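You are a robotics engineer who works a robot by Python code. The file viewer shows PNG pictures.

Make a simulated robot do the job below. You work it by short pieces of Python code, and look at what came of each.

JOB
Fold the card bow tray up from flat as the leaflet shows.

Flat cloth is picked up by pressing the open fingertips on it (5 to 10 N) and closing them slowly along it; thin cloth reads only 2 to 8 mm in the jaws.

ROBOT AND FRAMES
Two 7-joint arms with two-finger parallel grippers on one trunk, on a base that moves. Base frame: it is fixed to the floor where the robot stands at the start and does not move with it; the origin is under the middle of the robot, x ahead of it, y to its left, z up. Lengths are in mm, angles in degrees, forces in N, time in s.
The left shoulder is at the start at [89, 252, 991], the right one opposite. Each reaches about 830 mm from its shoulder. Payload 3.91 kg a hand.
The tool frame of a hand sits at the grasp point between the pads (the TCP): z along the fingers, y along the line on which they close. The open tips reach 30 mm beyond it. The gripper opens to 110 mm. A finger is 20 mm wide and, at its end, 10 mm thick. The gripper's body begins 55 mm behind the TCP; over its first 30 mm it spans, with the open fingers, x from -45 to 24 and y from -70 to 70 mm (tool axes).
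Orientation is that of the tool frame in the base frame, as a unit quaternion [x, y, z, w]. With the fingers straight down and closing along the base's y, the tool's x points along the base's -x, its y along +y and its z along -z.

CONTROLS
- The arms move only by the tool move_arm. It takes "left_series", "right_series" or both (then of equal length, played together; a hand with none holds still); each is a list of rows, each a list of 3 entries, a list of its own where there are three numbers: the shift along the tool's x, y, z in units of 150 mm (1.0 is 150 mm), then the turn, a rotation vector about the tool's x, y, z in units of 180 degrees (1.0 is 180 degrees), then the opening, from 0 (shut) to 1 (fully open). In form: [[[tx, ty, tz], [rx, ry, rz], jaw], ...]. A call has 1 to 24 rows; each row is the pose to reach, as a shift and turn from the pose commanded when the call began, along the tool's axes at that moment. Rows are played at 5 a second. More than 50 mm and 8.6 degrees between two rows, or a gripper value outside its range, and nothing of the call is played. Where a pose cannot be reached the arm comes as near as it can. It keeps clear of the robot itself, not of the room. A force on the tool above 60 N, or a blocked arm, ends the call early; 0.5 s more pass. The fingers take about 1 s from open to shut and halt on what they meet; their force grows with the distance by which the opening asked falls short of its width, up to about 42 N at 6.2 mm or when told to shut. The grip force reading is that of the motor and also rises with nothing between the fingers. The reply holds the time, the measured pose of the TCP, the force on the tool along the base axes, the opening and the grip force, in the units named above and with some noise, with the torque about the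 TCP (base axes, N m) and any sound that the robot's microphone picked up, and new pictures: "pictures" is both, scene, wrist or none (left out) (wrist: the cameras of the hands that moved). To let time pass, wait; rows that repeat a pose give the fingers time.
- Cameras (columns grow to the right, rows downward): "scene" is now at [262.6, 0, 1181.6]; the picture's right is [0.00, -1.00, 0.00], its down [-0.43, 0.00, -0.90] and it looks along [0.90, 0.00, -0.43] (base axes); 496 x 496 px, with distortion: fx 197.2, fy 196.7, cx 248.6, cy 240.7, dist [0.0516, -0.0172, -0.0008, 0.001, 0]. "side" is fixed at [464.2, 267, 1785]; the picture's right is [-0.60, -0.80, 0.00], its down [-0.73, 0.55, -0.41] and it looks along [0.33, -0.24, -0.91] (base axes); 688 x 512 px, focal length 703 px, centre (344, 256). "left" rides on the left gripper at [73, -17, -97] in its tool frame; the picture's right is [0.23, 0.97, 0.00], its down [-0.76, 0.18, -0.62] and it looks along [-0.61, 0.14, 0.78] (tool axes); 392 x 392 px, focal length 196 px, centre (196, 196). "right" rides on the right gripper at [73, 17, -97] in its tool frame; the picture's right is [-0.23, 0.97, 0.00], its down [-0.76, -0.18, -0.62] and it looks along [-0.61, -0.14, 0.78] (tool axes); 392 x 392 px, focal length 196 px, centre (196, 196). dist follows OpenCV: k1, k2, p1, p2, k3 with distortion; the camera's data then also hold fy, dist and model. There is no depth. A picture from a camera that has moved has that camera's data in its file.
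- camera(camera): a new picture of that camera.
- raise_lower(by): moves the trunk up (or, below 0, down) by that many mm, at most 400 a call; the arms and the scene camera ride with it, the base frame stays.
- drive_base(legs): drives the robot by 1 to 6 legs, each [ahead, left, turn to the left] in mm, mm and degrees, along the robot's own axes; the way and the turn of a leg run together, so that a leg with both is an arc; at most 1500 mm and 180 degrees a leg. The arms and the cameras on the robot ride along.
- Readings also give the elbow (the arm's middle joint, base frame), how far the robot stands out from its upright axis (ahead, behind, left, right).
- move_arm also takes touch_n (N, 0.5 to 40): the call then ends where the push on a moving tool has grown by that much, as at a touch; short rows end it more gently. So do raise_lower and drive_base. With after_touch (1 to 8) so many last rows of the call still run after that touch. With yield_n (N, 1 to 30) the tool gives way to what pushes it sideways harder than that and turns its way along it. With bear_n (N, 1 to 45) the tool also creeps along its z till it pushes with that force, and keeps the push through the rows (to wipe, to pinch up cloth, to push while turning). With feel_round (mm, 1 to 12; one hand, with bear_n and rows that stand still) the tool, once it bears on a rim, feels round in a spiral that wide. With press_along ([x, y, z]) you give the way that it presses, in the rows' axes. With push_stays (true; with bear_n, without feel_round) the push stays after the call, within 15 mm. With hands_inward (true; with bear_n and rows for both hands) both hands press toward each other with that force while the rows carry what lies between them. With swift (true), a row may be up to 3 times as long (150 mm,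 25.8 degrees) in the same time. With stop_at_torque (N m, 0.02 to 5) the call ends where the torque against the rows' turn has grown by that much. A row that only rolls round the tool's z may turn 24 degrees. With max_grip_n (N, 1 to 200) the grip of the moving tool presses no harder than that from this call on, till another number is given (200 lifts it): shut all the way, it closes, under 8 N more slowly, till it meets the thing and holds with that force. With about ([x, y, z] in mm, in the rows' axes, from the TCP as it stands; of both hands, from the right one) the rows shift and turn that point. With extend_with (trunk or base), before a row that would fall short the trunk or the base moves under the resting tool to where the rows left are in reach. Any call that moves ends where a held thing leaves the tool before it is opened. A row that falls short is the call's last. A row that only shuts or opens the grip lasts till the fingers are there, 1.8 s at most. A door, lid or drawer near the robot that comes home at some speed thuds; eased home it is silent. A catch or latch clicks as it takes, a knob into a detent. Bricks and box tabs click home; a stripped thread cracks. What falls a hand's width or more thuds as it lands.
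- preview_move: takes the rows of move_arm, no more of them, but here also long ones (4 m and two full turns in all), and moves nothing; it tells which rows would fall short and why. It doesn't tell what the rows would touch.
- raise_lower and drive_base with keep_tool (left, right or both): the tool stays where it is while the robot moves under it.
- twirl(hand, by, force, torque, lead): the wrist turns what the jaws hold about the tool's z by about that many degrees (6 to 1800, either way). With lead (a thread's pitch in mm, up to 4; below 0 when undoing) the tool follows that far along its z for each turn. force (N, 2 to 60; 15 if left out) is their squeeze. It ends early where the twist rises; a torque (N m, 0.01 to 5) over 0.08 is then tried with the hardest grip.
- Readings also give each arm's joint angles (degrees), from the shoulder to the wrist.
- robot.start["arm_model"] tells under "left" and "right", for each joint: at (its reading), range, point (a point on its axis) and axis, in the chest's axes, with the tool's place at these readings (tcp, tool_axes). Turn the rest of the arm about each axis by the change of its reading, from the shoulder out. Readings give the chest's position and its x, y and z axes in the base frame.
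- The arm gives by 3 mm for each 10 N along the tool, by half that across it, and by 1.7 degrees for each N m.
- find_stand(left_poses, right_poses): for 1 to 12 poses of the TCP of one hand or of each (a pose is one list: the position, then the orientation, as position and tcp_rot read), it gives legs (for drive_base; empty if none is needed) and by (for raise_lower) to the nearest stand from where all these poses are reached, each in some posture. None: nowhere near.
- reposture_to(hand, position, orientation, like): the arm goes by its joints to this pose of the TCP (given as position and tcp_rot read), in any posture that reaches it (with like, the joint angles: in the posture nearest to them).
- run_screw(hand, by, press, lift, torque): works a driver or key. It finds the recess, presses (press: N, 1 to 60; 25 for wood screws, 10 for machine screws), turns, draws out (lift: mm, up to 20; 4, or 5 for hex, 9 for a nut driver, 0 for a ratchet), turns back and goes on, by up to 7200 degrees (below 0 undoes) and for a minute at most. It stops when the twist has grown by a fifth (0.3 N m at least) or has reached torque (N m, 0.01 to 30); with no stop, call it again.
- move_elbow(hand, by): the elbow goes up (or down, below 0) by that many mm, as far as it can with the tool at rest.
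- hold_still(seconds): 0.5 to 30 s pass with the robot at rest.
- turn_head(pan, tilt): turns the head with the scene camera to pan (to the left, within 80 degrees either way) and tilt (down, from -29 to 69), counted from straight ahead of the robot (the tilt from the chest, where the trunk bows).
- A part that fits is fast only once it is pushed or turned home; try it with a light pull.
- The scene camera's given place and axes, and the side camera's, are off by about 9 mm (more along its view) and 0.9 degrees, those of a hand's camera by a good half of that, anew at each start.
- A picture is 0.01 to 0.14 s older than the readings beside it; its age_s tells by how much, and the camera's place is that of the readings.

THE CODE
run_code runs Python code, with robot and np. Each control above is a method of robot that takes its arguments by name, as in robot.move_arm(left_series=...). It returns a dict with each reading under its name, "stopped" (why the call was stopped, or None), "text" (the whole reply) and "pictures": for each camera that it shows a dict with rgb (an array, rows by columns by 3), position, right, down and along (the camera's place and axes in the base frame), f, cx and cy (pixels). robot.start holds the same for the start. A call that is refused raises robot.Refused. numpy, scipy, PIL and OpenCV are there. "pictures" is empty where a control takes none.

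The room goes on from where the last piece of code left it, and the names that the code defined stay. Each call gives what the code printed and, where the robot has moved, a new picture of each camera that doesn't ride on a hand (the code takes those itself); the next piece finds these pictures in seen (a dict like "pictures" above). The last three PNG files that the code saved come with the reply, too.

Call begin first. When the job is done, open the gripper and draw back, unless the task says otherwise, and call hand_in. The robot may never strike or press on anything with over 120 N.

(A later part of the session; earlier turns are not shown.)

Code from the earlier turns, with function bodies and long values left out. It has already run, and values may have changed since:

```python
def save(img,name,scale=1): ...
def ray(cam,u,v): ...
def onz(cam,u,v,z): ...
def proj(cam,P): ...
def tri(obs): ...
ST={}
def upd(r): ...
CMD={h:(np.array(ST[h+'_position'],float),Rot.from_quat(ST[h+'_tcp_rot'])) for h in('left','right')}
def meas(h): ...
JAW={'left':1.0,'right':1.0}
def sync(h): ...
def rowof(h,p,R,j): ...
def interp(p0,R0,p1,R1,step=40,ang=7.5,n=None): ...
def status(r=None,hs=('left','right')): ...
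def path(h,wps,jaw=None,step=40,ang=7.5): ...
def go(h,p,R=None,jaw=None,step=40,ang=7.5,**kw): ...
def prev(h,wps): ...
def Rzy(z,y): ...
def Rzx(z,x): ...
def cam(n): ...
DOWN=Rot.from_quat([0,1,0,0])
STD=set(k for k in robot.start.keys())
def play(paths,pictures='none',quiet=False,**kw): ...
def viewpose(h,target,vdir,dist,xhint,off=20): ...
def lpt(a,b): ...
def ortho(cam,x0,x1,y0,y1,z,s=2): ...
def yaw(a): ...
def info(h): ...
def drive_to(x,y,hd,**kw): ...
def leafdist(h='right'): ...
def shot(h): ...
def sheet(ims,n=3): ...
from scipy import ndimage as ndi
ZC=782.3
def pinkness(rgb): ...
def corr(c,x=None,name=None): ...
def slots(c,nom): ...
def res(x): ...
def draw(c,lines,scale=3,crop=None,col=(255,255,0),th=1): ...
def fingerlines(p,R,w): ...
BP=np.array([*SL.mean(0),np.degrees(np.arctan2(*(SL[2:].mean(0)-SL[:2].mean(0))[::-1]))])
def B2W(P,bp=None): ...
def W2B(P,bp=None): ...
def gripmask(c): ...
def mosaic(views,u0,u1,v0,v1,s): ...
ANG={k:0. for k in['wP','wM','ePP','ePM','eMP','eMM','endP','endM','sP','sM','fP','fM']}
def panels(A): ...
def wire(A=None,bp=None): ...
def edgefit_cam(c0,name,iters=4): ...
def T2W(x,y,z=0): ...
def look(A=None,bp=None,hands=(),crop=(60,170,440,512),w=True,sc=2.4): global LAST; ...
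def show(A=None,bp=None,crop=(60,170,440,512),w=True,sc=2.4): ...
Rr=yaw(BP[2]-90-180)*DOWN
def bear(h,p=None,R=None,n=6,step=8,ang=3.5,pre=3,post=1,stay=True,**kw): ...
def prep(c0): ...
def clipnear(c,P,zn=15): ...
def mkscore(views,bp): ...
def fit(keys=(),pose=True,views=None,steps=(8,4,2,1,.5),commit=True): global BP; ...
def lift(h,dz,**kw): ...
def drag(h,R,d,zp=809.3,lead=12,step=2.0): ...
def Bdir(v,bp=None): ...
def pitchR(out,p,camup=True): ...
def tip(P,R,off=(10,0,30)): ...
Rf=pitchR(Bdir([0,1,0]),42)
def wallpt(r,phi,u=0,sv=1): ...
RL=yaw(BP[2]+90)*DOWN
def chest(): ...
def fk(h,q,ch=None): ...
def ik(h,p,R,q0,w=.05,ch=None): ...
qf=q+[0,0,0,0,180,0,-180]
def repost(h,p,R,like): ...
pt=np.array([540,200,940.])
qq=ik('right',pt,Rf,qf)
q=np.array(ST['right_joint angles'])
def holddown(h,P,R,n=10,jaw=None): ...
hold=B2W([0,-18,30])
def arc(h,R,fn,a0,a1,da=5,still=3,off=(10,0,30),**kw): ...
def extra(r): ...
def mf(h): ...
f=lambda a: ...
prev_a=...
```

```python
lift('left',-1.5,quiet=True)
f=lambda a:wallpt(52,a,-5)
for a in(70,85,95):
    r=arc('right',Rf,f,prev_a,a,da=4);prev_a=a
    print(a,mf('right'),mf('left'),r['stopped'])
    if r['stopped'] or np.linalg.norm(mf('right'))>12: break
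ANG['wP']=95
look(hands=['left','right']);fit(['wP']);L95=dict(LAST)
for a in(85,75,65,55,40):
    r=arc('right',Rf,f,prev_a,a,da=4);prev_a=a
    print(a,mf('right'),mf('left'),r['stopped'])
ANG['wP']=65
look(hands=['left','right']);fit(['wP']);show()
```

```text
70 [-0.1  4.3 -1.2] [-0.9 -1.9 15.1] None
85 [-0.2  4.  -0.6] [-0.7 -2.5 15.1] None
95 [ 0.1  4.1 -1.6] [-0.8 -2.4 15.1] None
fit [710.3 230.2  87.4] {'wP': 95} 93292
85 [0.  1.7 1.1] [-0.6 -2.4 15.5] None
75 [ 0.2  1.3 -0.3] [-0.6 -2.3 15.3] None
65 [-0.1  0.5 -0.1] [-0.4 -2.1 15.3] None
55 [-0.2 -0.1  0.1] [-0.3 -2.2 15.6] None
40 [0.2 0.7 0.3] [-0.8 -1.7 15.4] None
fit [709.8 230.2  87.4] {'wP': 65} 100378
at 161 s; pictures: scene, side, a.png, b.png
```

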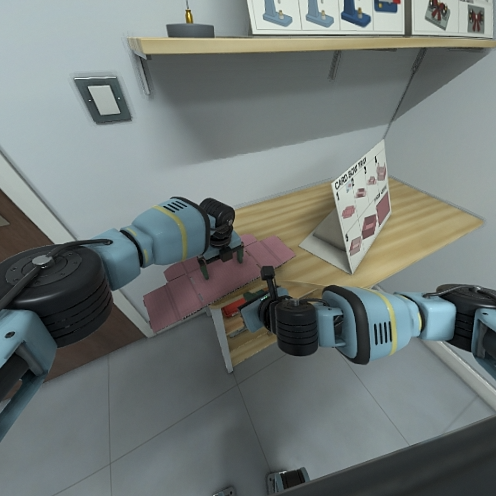

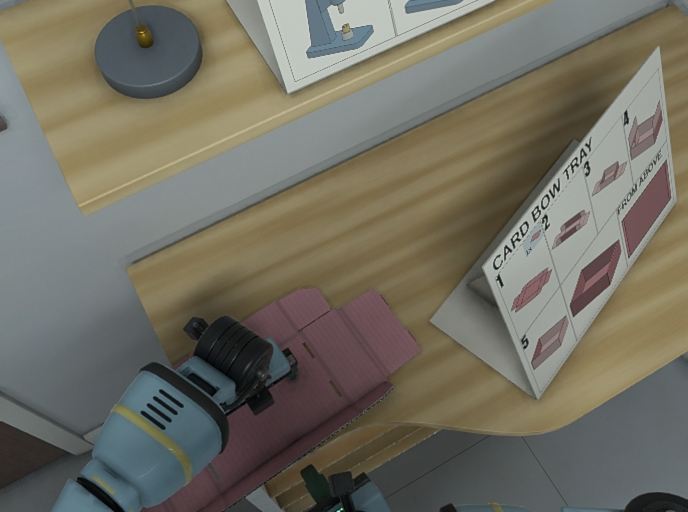

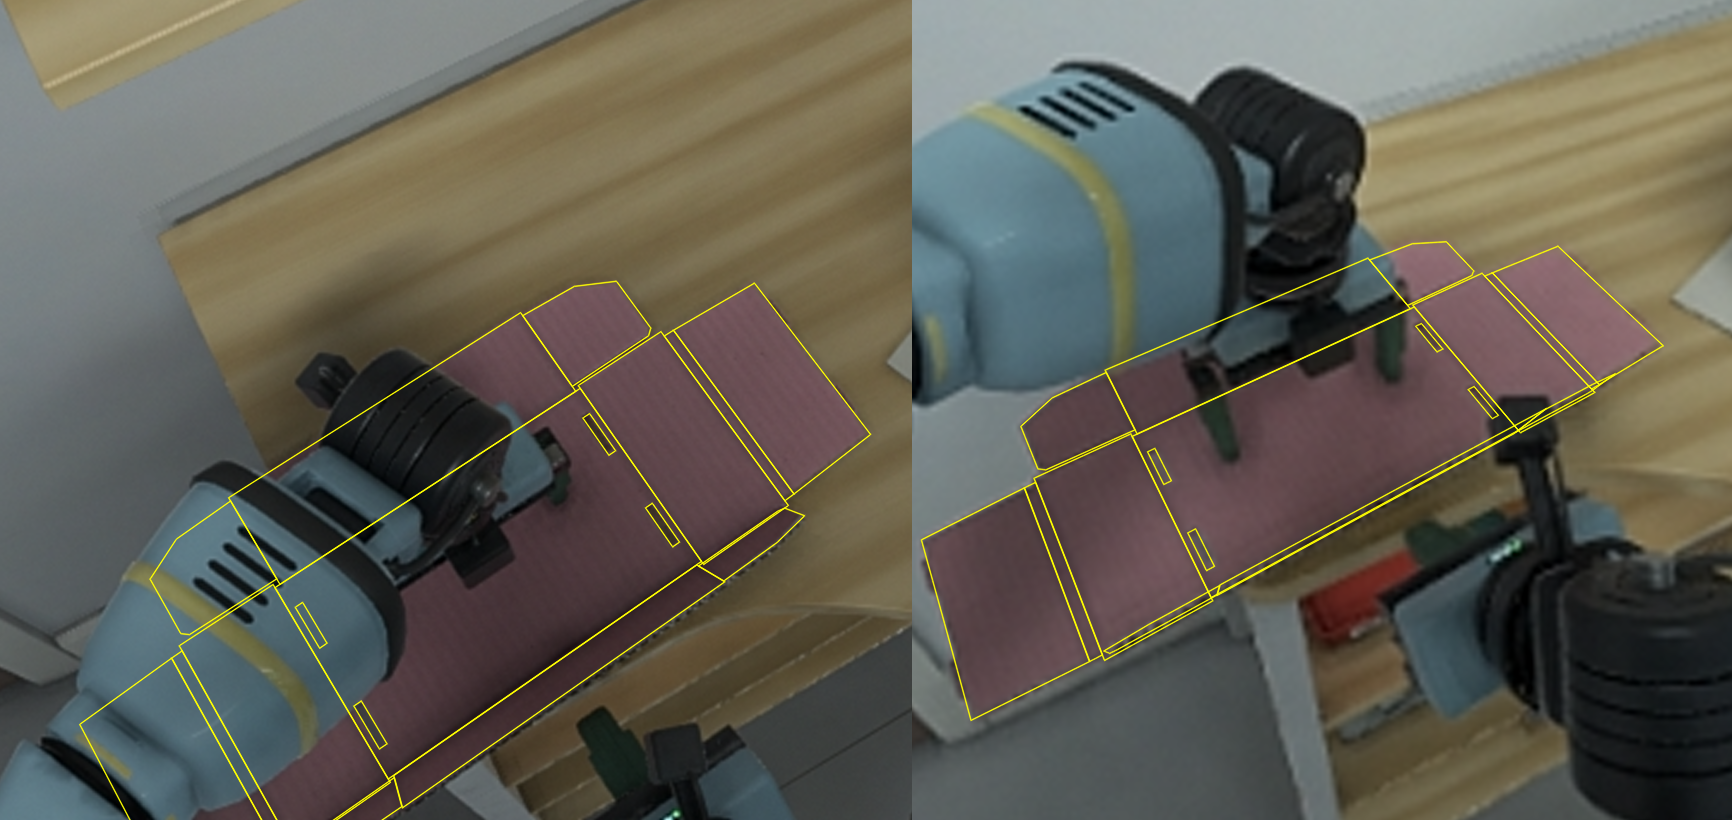

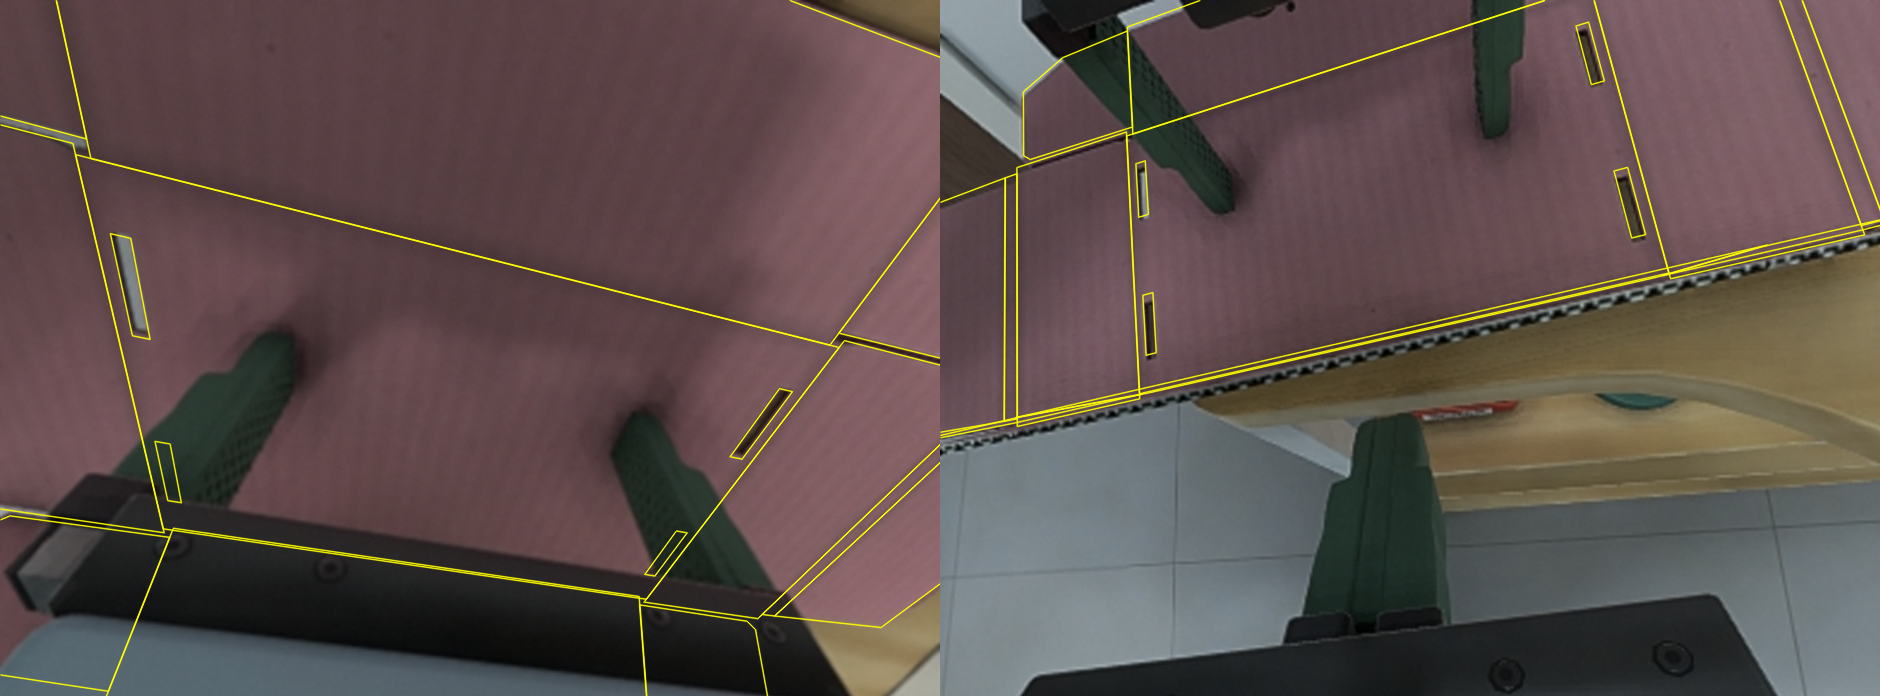

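```python
def edge_energy(c0):
    g=np.asarray(c0['rgb']).astype(float).mean(-1)
    e=np.abs(g-ndi.gaussian_filter(g,1.5))
    e=ndi.gaussian_filter(e,.8)*np.clip(1.3-ndi.gaussian_filter(pinkness(c0['rgb']),.6)/.2,0.1,1)
    return e
def edge_of(key,A):
    P=panels(A)[key]
    if key[0]=='w': return np.linspace(P[1],P[2],60)[3:-3]
    if key.startswith('end') or key[0]=='f': return np.vstack([np.linspace(P[0],P[1],30)[8:],np.linspace(P[3],P[2],30)[8:]])
    return np.vstack([np.linspace(P[5],P[4],20)[6:],np.linspace(P[4],P[3],12)])
def scan(key,views,lo,hi,commit=False):
    res={}
    for v in views:
        c0=LAST[v] if isinstance(v,str) else v
        c=corr(c0);e=edge_energy(c0);aa=np.arange(lo,hi,.5);sc=[]
        for a in aa:
            uv=proj(c,B2W(edge_of(key,dict(ANG,**{key:a}))))-.5
            sc.append(np.mean(np.minimum(ndi.map_coordinates(e,[uv[:,1],uv[:,0]],order=1),12)))
        sc=np.array(sc);k=sc>sc.min()+.7*(sc.max()-sc.min());lab,_=ndi.label(k);k=lab==lab[sc.argmax()]
        res[c0['name']]=(round(float(np.average(aa[k],weights=sc[k])),1),round(float(sc.max()),1))
    print(key,res)
    if commit: ANG[key]=list(res.values())[0][0]
    return res
scan('wP',['right','side','scene'],45,85)
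scan('wP',[L95[k] for k in['right','side','scene']],75,115)
def overfold(h,R,f,key,a_from,a_to,a_back,views,hold=3):
    r=arc(h,R,f,a_from,a_to,da=3.5,still=hold);print('at',a_to,mf(h),r['stopped'])
    look(hands=['left','right']);ANG[key]=a_to;scan(key,views,a_to-15,a_to+15)
    r=arc(h,R,f,a_to,a_back,da=5,still=5)
    look(hands=['left','right']);scan(key,views,a_back,a_to,commit=True);show()
overfold('right',Rf,f,'wP',40,120,65,['right','side','scene'])
```

```text
wP {'right': (60.7, 12.0), 'side': (62.6, 10.7), 'scene': (61.8, 7.4)}
wP {'right': (95.5, 12.0), 'side': (96.7, 8.3), 'scene': (75.7, 6.4)}
at 120 [-0.4  4.1  1.9] None
wP {'right': (119.0, 11.6), 'side': (119.5, 5.5), 'scene': (118.5, 3.5)}
wP {'right': (79.3, 12.0), 'side': (81.0, 9.7), 'scene': (80.0, 5.6)}
at 170 s; pictures: scene, side, a.png, b.png
```

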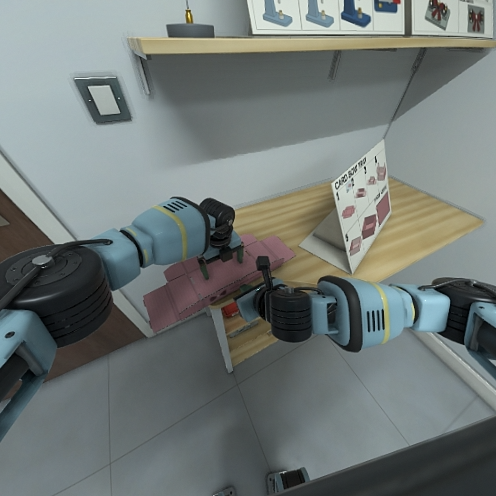

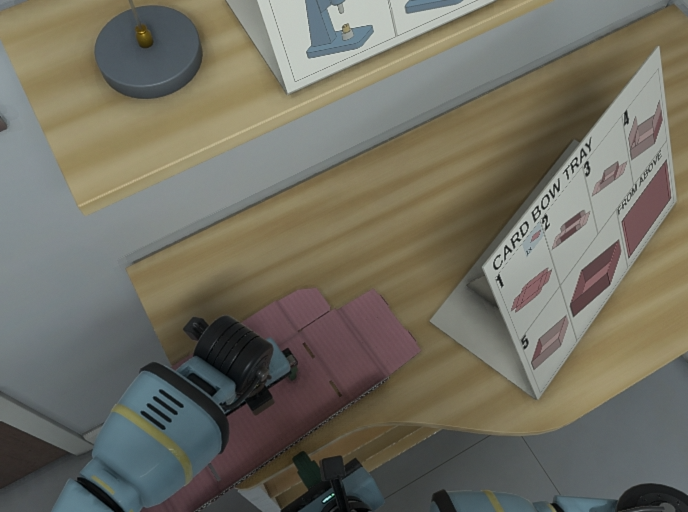

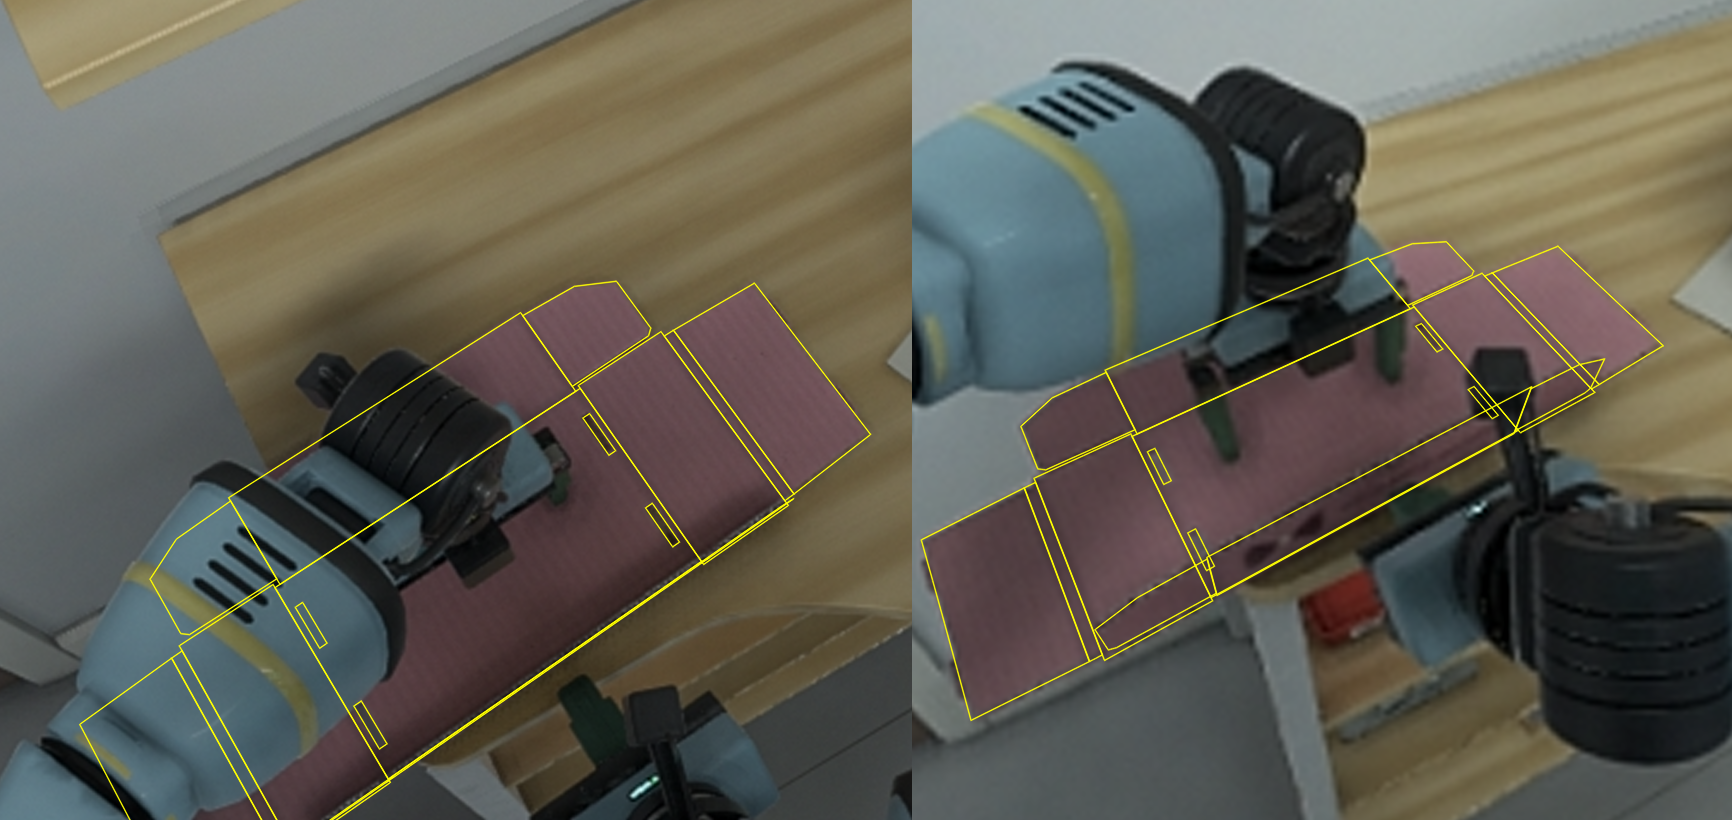

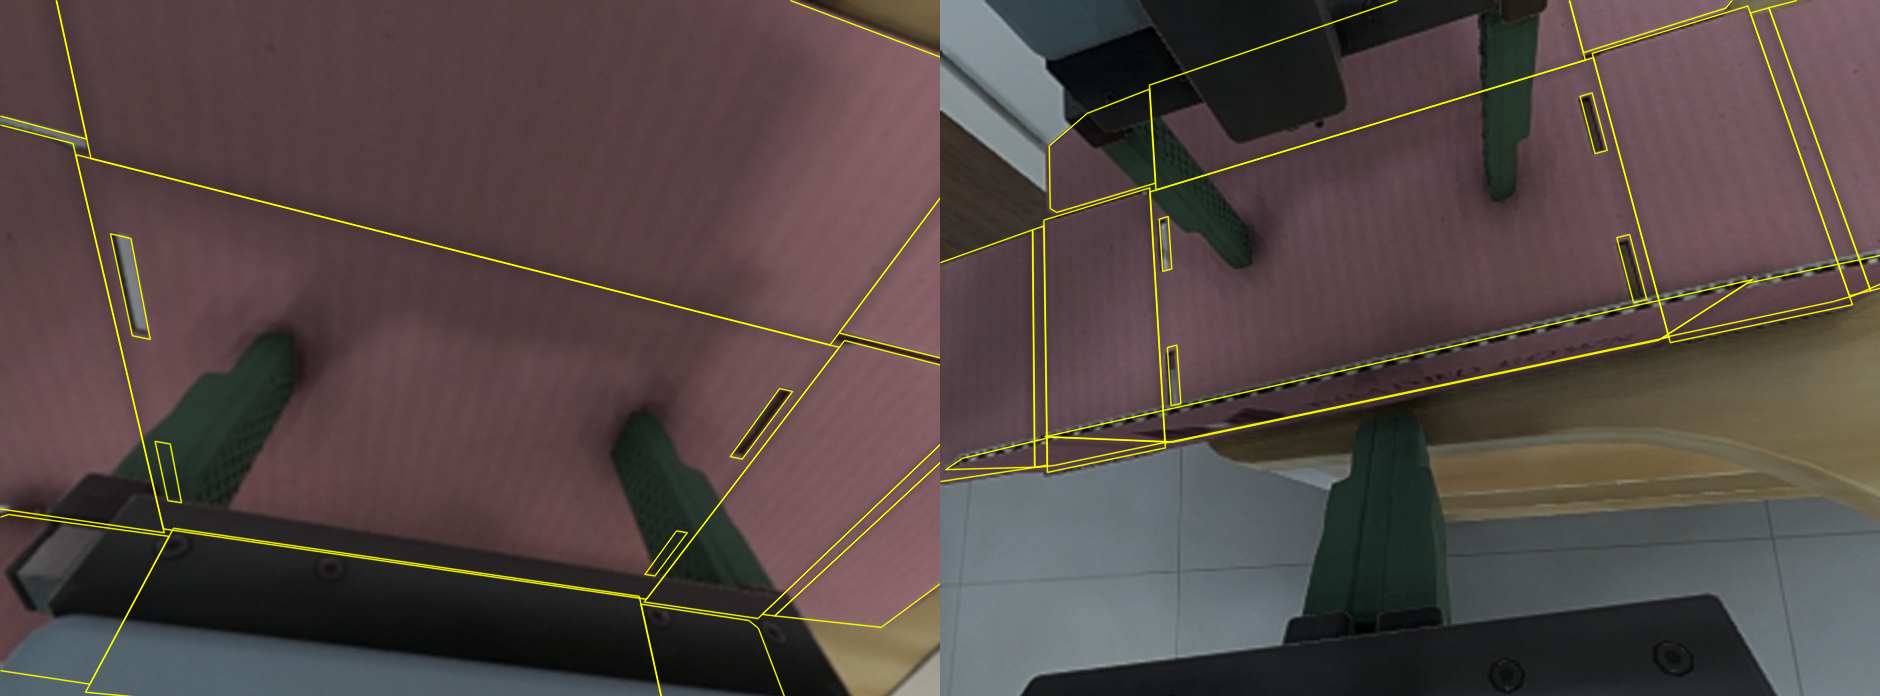

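```python
overfold('right',Rf,f,'wP',65,133,72,['right','side','scene'])
robot.hold_still(seconds=15)
look(hands=['left','right']);scan('wP',['right','side','scene'],75,100,commit=True);show()
```

```text
at 133 [-0.3  5.2  3.1] None
wP {'right': (129.3, 10.2), 'side': (130.7, 3.9), 'scene': (135.7, 3.9)}
wP {'right': (91.0, 12.0), 'side': (92.3, 9.0), 'scene': (91.7, 5.3)}
wP {'right': (90.8, 12.0), 'side': (92.2, 9.4), 'scene': (91.8, 5.0)}
at 193 s; pictures: scene, side, a.png, b.png
```

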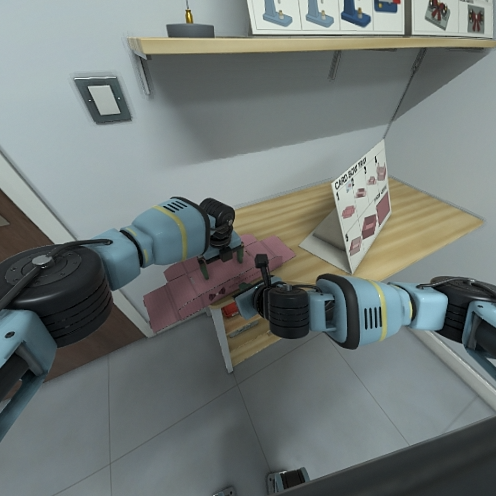

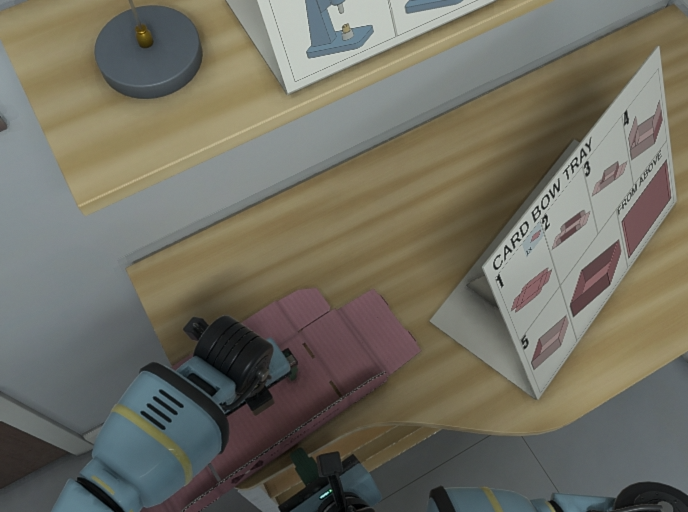

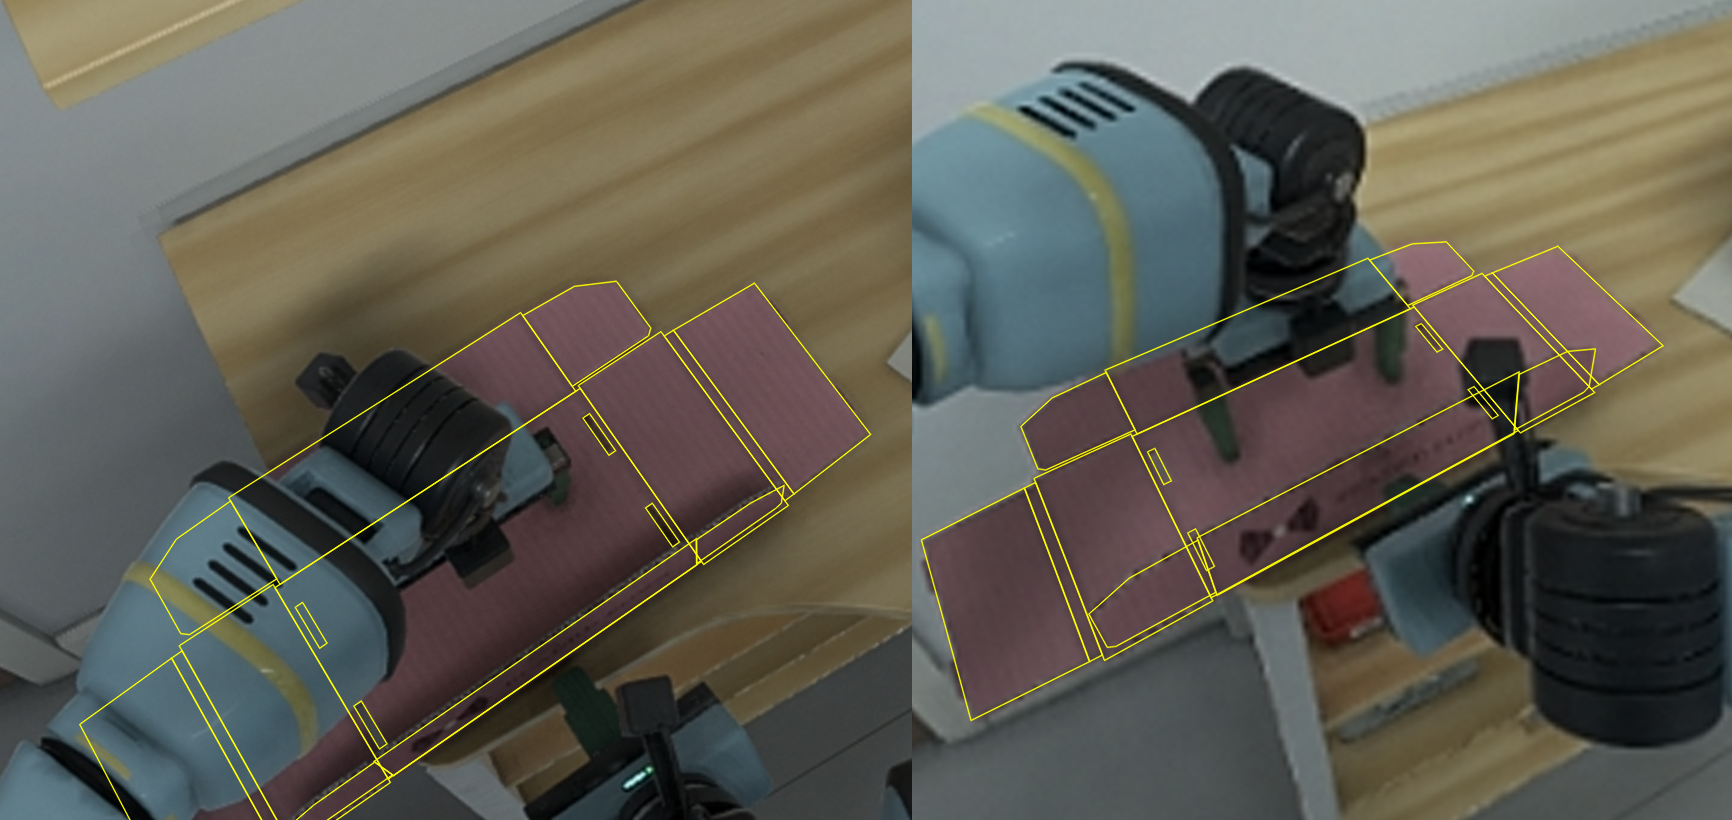

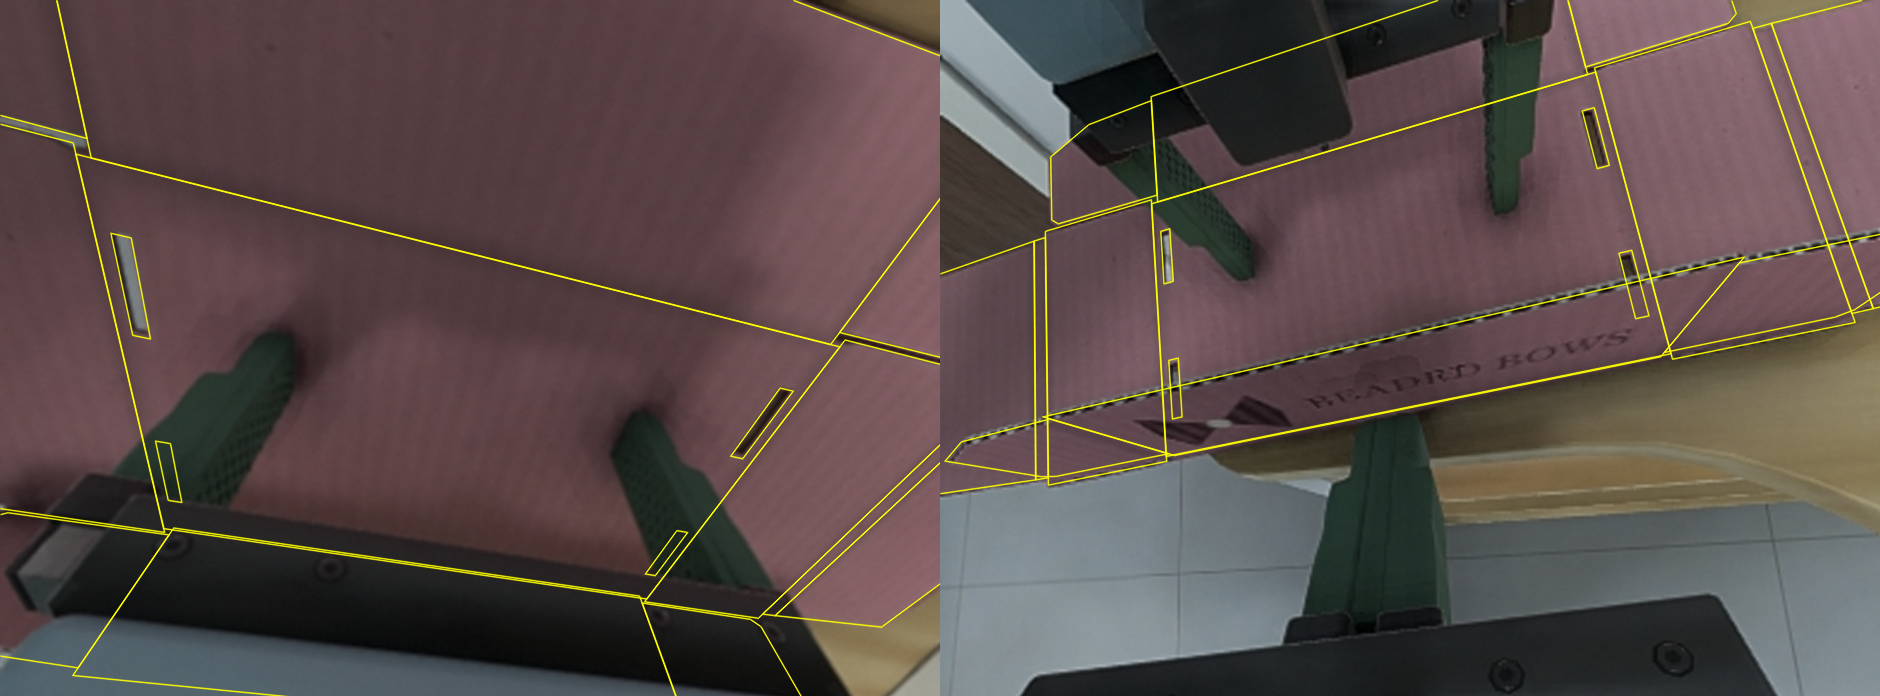

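```python
ANG['wP']=91.5
go('right',CMD['right'][0]+Bdir([0,30,60]),quiet=True)
lift('left',20,step=8,quiet=True);lift('left',80,quiet=True)
go('left',[740,500,930],yaw(82.1)*DOWN);info('left')
Rp=yaw(BP[2])*DOWN
pp=B2W([0,65,66])
prev('right',[(pp+[-30,0,70],Rr),(pp+[0,0,60],Rp),(pp,Rp)])
go('right',pp+[-30,0,70],yaw(BP[2]+90)*DOWN,jaw=.3);info('right')
go('right',pp+[0,0,45],Rp);info('right');print(leafdist())
look(hands=['right']);fit();show()
```

```text
left [741.  500.6 931.9] z [0.01, -0.0, -1.0] F [-0.5, -0.5, -0.1] w 109.9 g 0.1 err [1.  0.6 1.9]
left q [121.9, 46.4, -100.3, 102.6, -88.0, 82.7, -19.7] elbow [646.1, 793.0, 1156.9]
every row is in reach
right [614.9 231.9 918.3] z [-0.0, -0.0, -1.0] F [0.3, -0.4, 0.2] w 33.1 g 0.1 err [ 0.  -1.2  0. ]
right q [99.1, 19.2, -72.4, 95.3, 74.2, -102.9, -128.1] elbow [397.6, 23.5, 1048.0]
right [644.9 232.3 894.5] z [-0.0, 0.0, -1.0] F [-0.4, 0.8, -0.2] w 33.1 g 0.0 err [ 0.  -0.8  1.2]
right q [95.3, 14.8, -69.7, 86.2, 68.1, -102.4, -44.3] elbow [406.2, 47.1, 1029.6]
206
fit [709.3 230.7  87.4] {'wP': 92} 58547
at 204 s; pictures: scene, side, a.png, b.png
```

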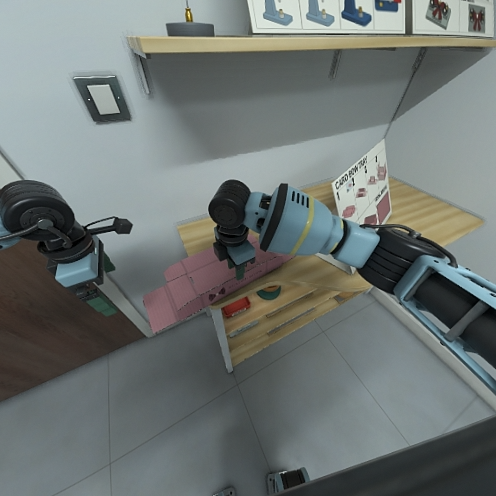

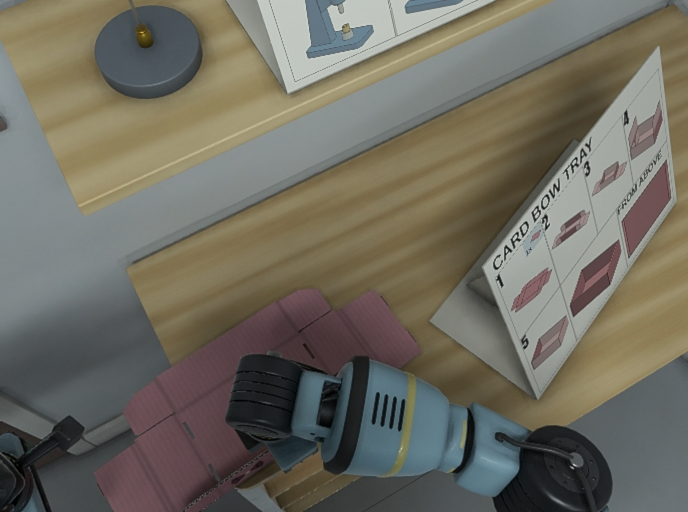

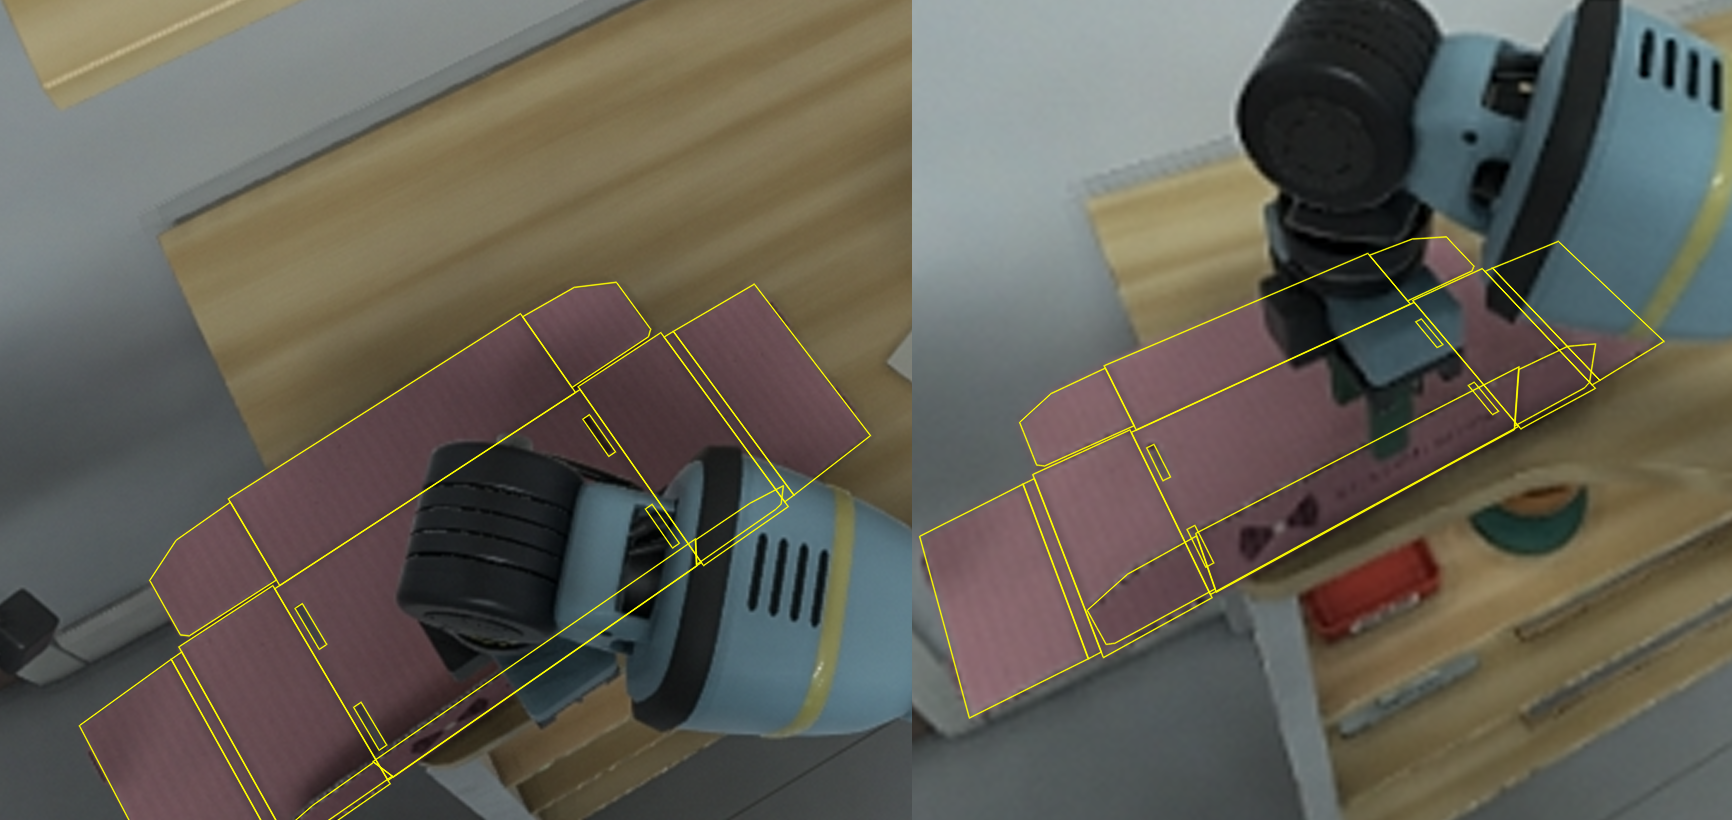

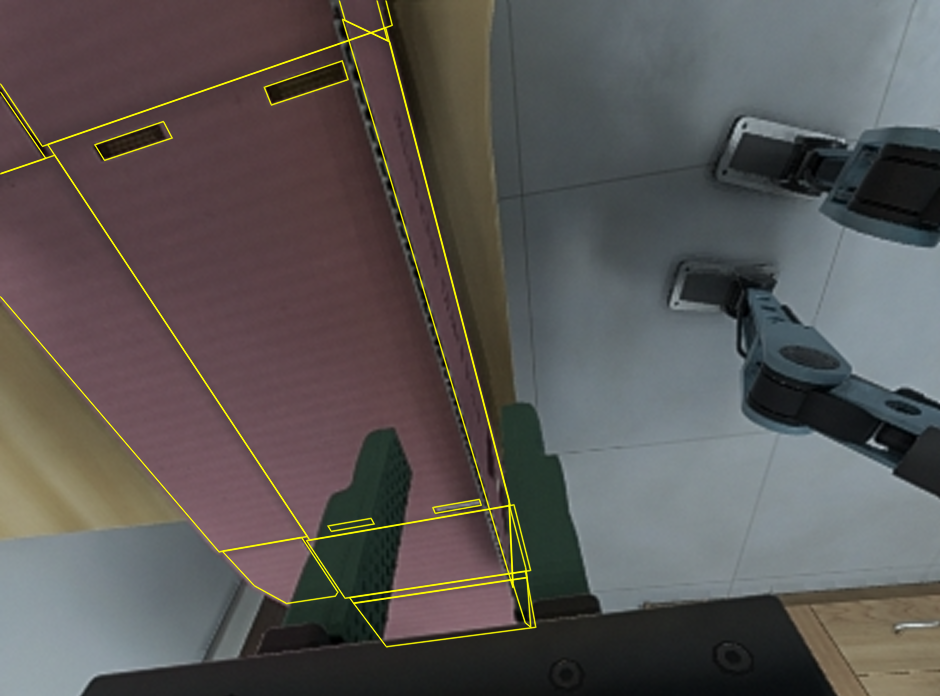

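```python
scan('wP',['right','side','scene'],80,105)
def jaw(h,w,n=4,**kw):
    p,R=CMD[h]
    return play({h:[(p,R,w/110)]*n},**kw)
pp=B2W([0,64.2,55])
go('right',pp,Rp,step=10)
jaw('right',8,quiet=True);jaw('right',1.0)
def carry(h,bp1,step=8,ang=3,dz=0):
    global BP
    p,R=CMD[h];loc=W2B(p);bp0=BP.copy();bp1=np.array(bp1,float)
    n=int(max(np.linalg.norm(bp1[:2]-bp0[:2])/step,abs(bp1[2]-bp0[2])/ang,1))+1
    pa=[]
    for t in np.linspace(0,1,n+1)[1:]:
        b=bp0+(bp1-bp0)*t;pa.append((B2W(loc,b)+[0,0,dz],yaw(b[2]-bp0[2])*R,JAW[h]))
    r=play({h:pa+[pa[-1]]*2})
    pm,Rm=meas(h);a=np.degrees((Rm*R.inv()).as_rotvec()[2])
    if not(r['stopped'] or r['short']): BP=bp1
    else:
        BP=np.array([*(pm-yaw(bp0[2]+a).apply(loc))[:2],bp0[2]+a])
    return r
carry('right',[722,230,112]);print(leafdist())
look(hands=['right']);fit();show()
```

```text
wP {'right': (92.3, 12.0), 'side': (92.2, 5.5), 'scene': (91.5, 4.5)}
right [645.6 233.2 836.7] z [-0.0, 0.0, -1.0] F [-0.4, -0.2, -1.0] w 33.1 g 0.0 err [ 0.4 -0.4 -0.6]
right [646.  233.3 836.1] z [-0.0, 0.0, -1.0] F [0.6, 0.1, -0.3] w 1.9 g 42.1 err [ 0.8 -0.3 -1.2]
right [662.6 206.6 838.2] z [-0.0, -0.0, -1.0] F [0.5, -0.6, -0.2] w 1.9 g 42.1 err [0.1 0.6 0.9]
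193
fit [725.  231.  111.5] {'wP': 92} 61172
at 210 s; pictures: scene, side, a.png, b.png
```

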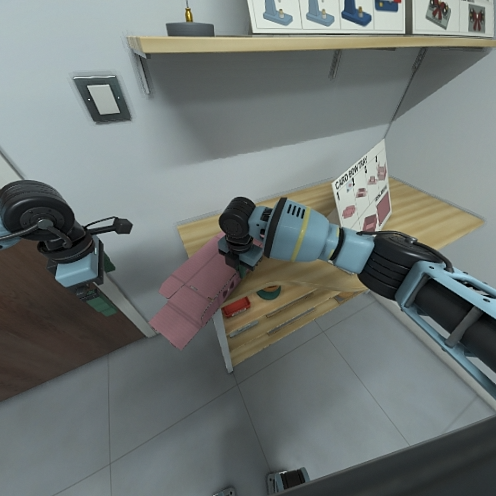

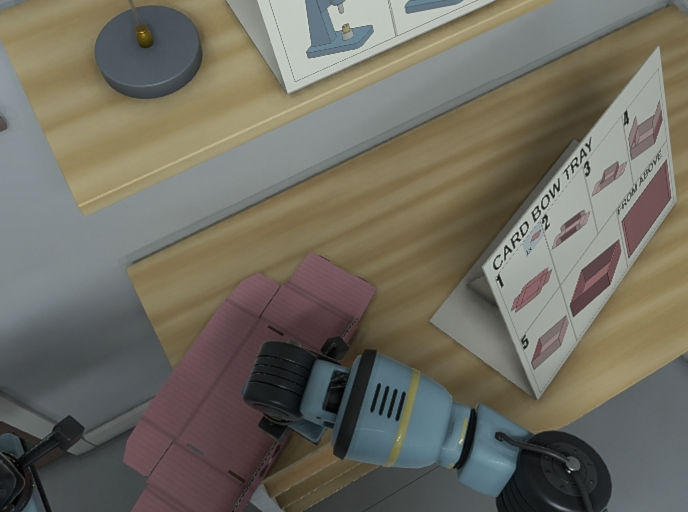

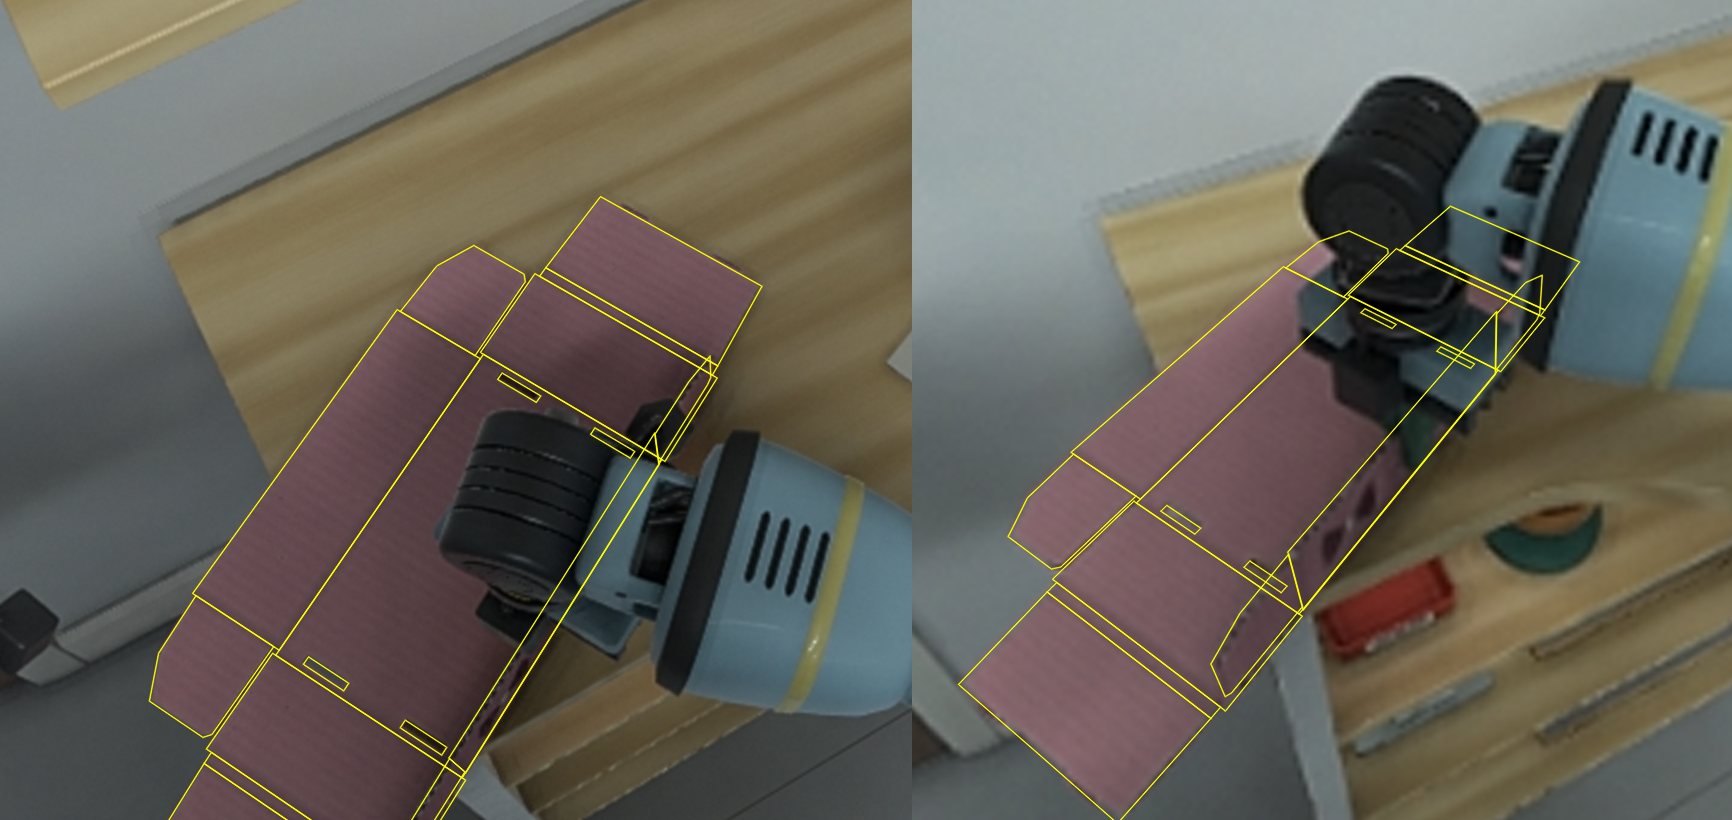

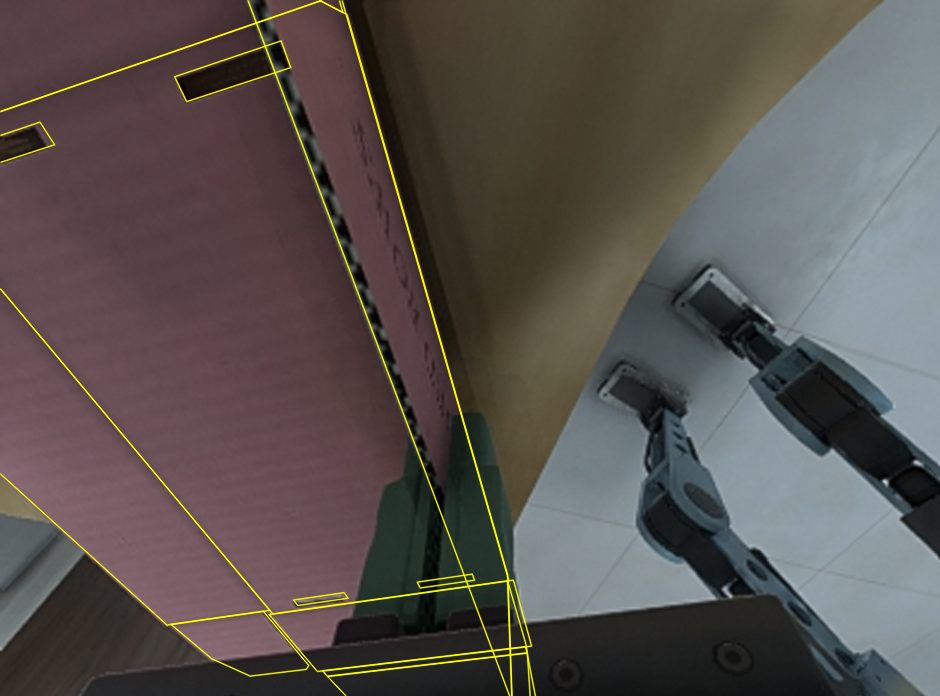

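```python
t=T2W(122,-88)
carry('right',[t[0],t[1],172.1]);print(leafdist());info('right')
jaw('right',30,quiet=True)
lift('right',55,step=12);print(leafdist())
look(hands=['right']);fit();scan('wP',['right','side','scene'],80,105);show()
```

```text
right [729.5 161.5 837.8] z [-0.0, -0.0, -1.0] F [-0.2, 0.3, 0.3] w 1.9 g 42.4 err [-0.4  0.7  0.5]
177
right q [100.6, 7.7, -78.5, 51.7, 71.8, -87.3, -152.1] elbow [431.4, 80.6, 1052.2]
right [731.1 160.1 893.3] z [-0.0, -0.0, -1.0] F [0.9, -0.2, -0.5] w 30.0 g 0.1 err [ 1.2 -0.7  1. ]
177
fit [738.2 227.6 172.1] {'wP': 92} 71191
wP {'right': (90.0, 12.0), 'side': (89.2, 6.8), 'scene': (87.3, 4.5)}
at 218 s; pictures: scene, side, a.png, b.png
```

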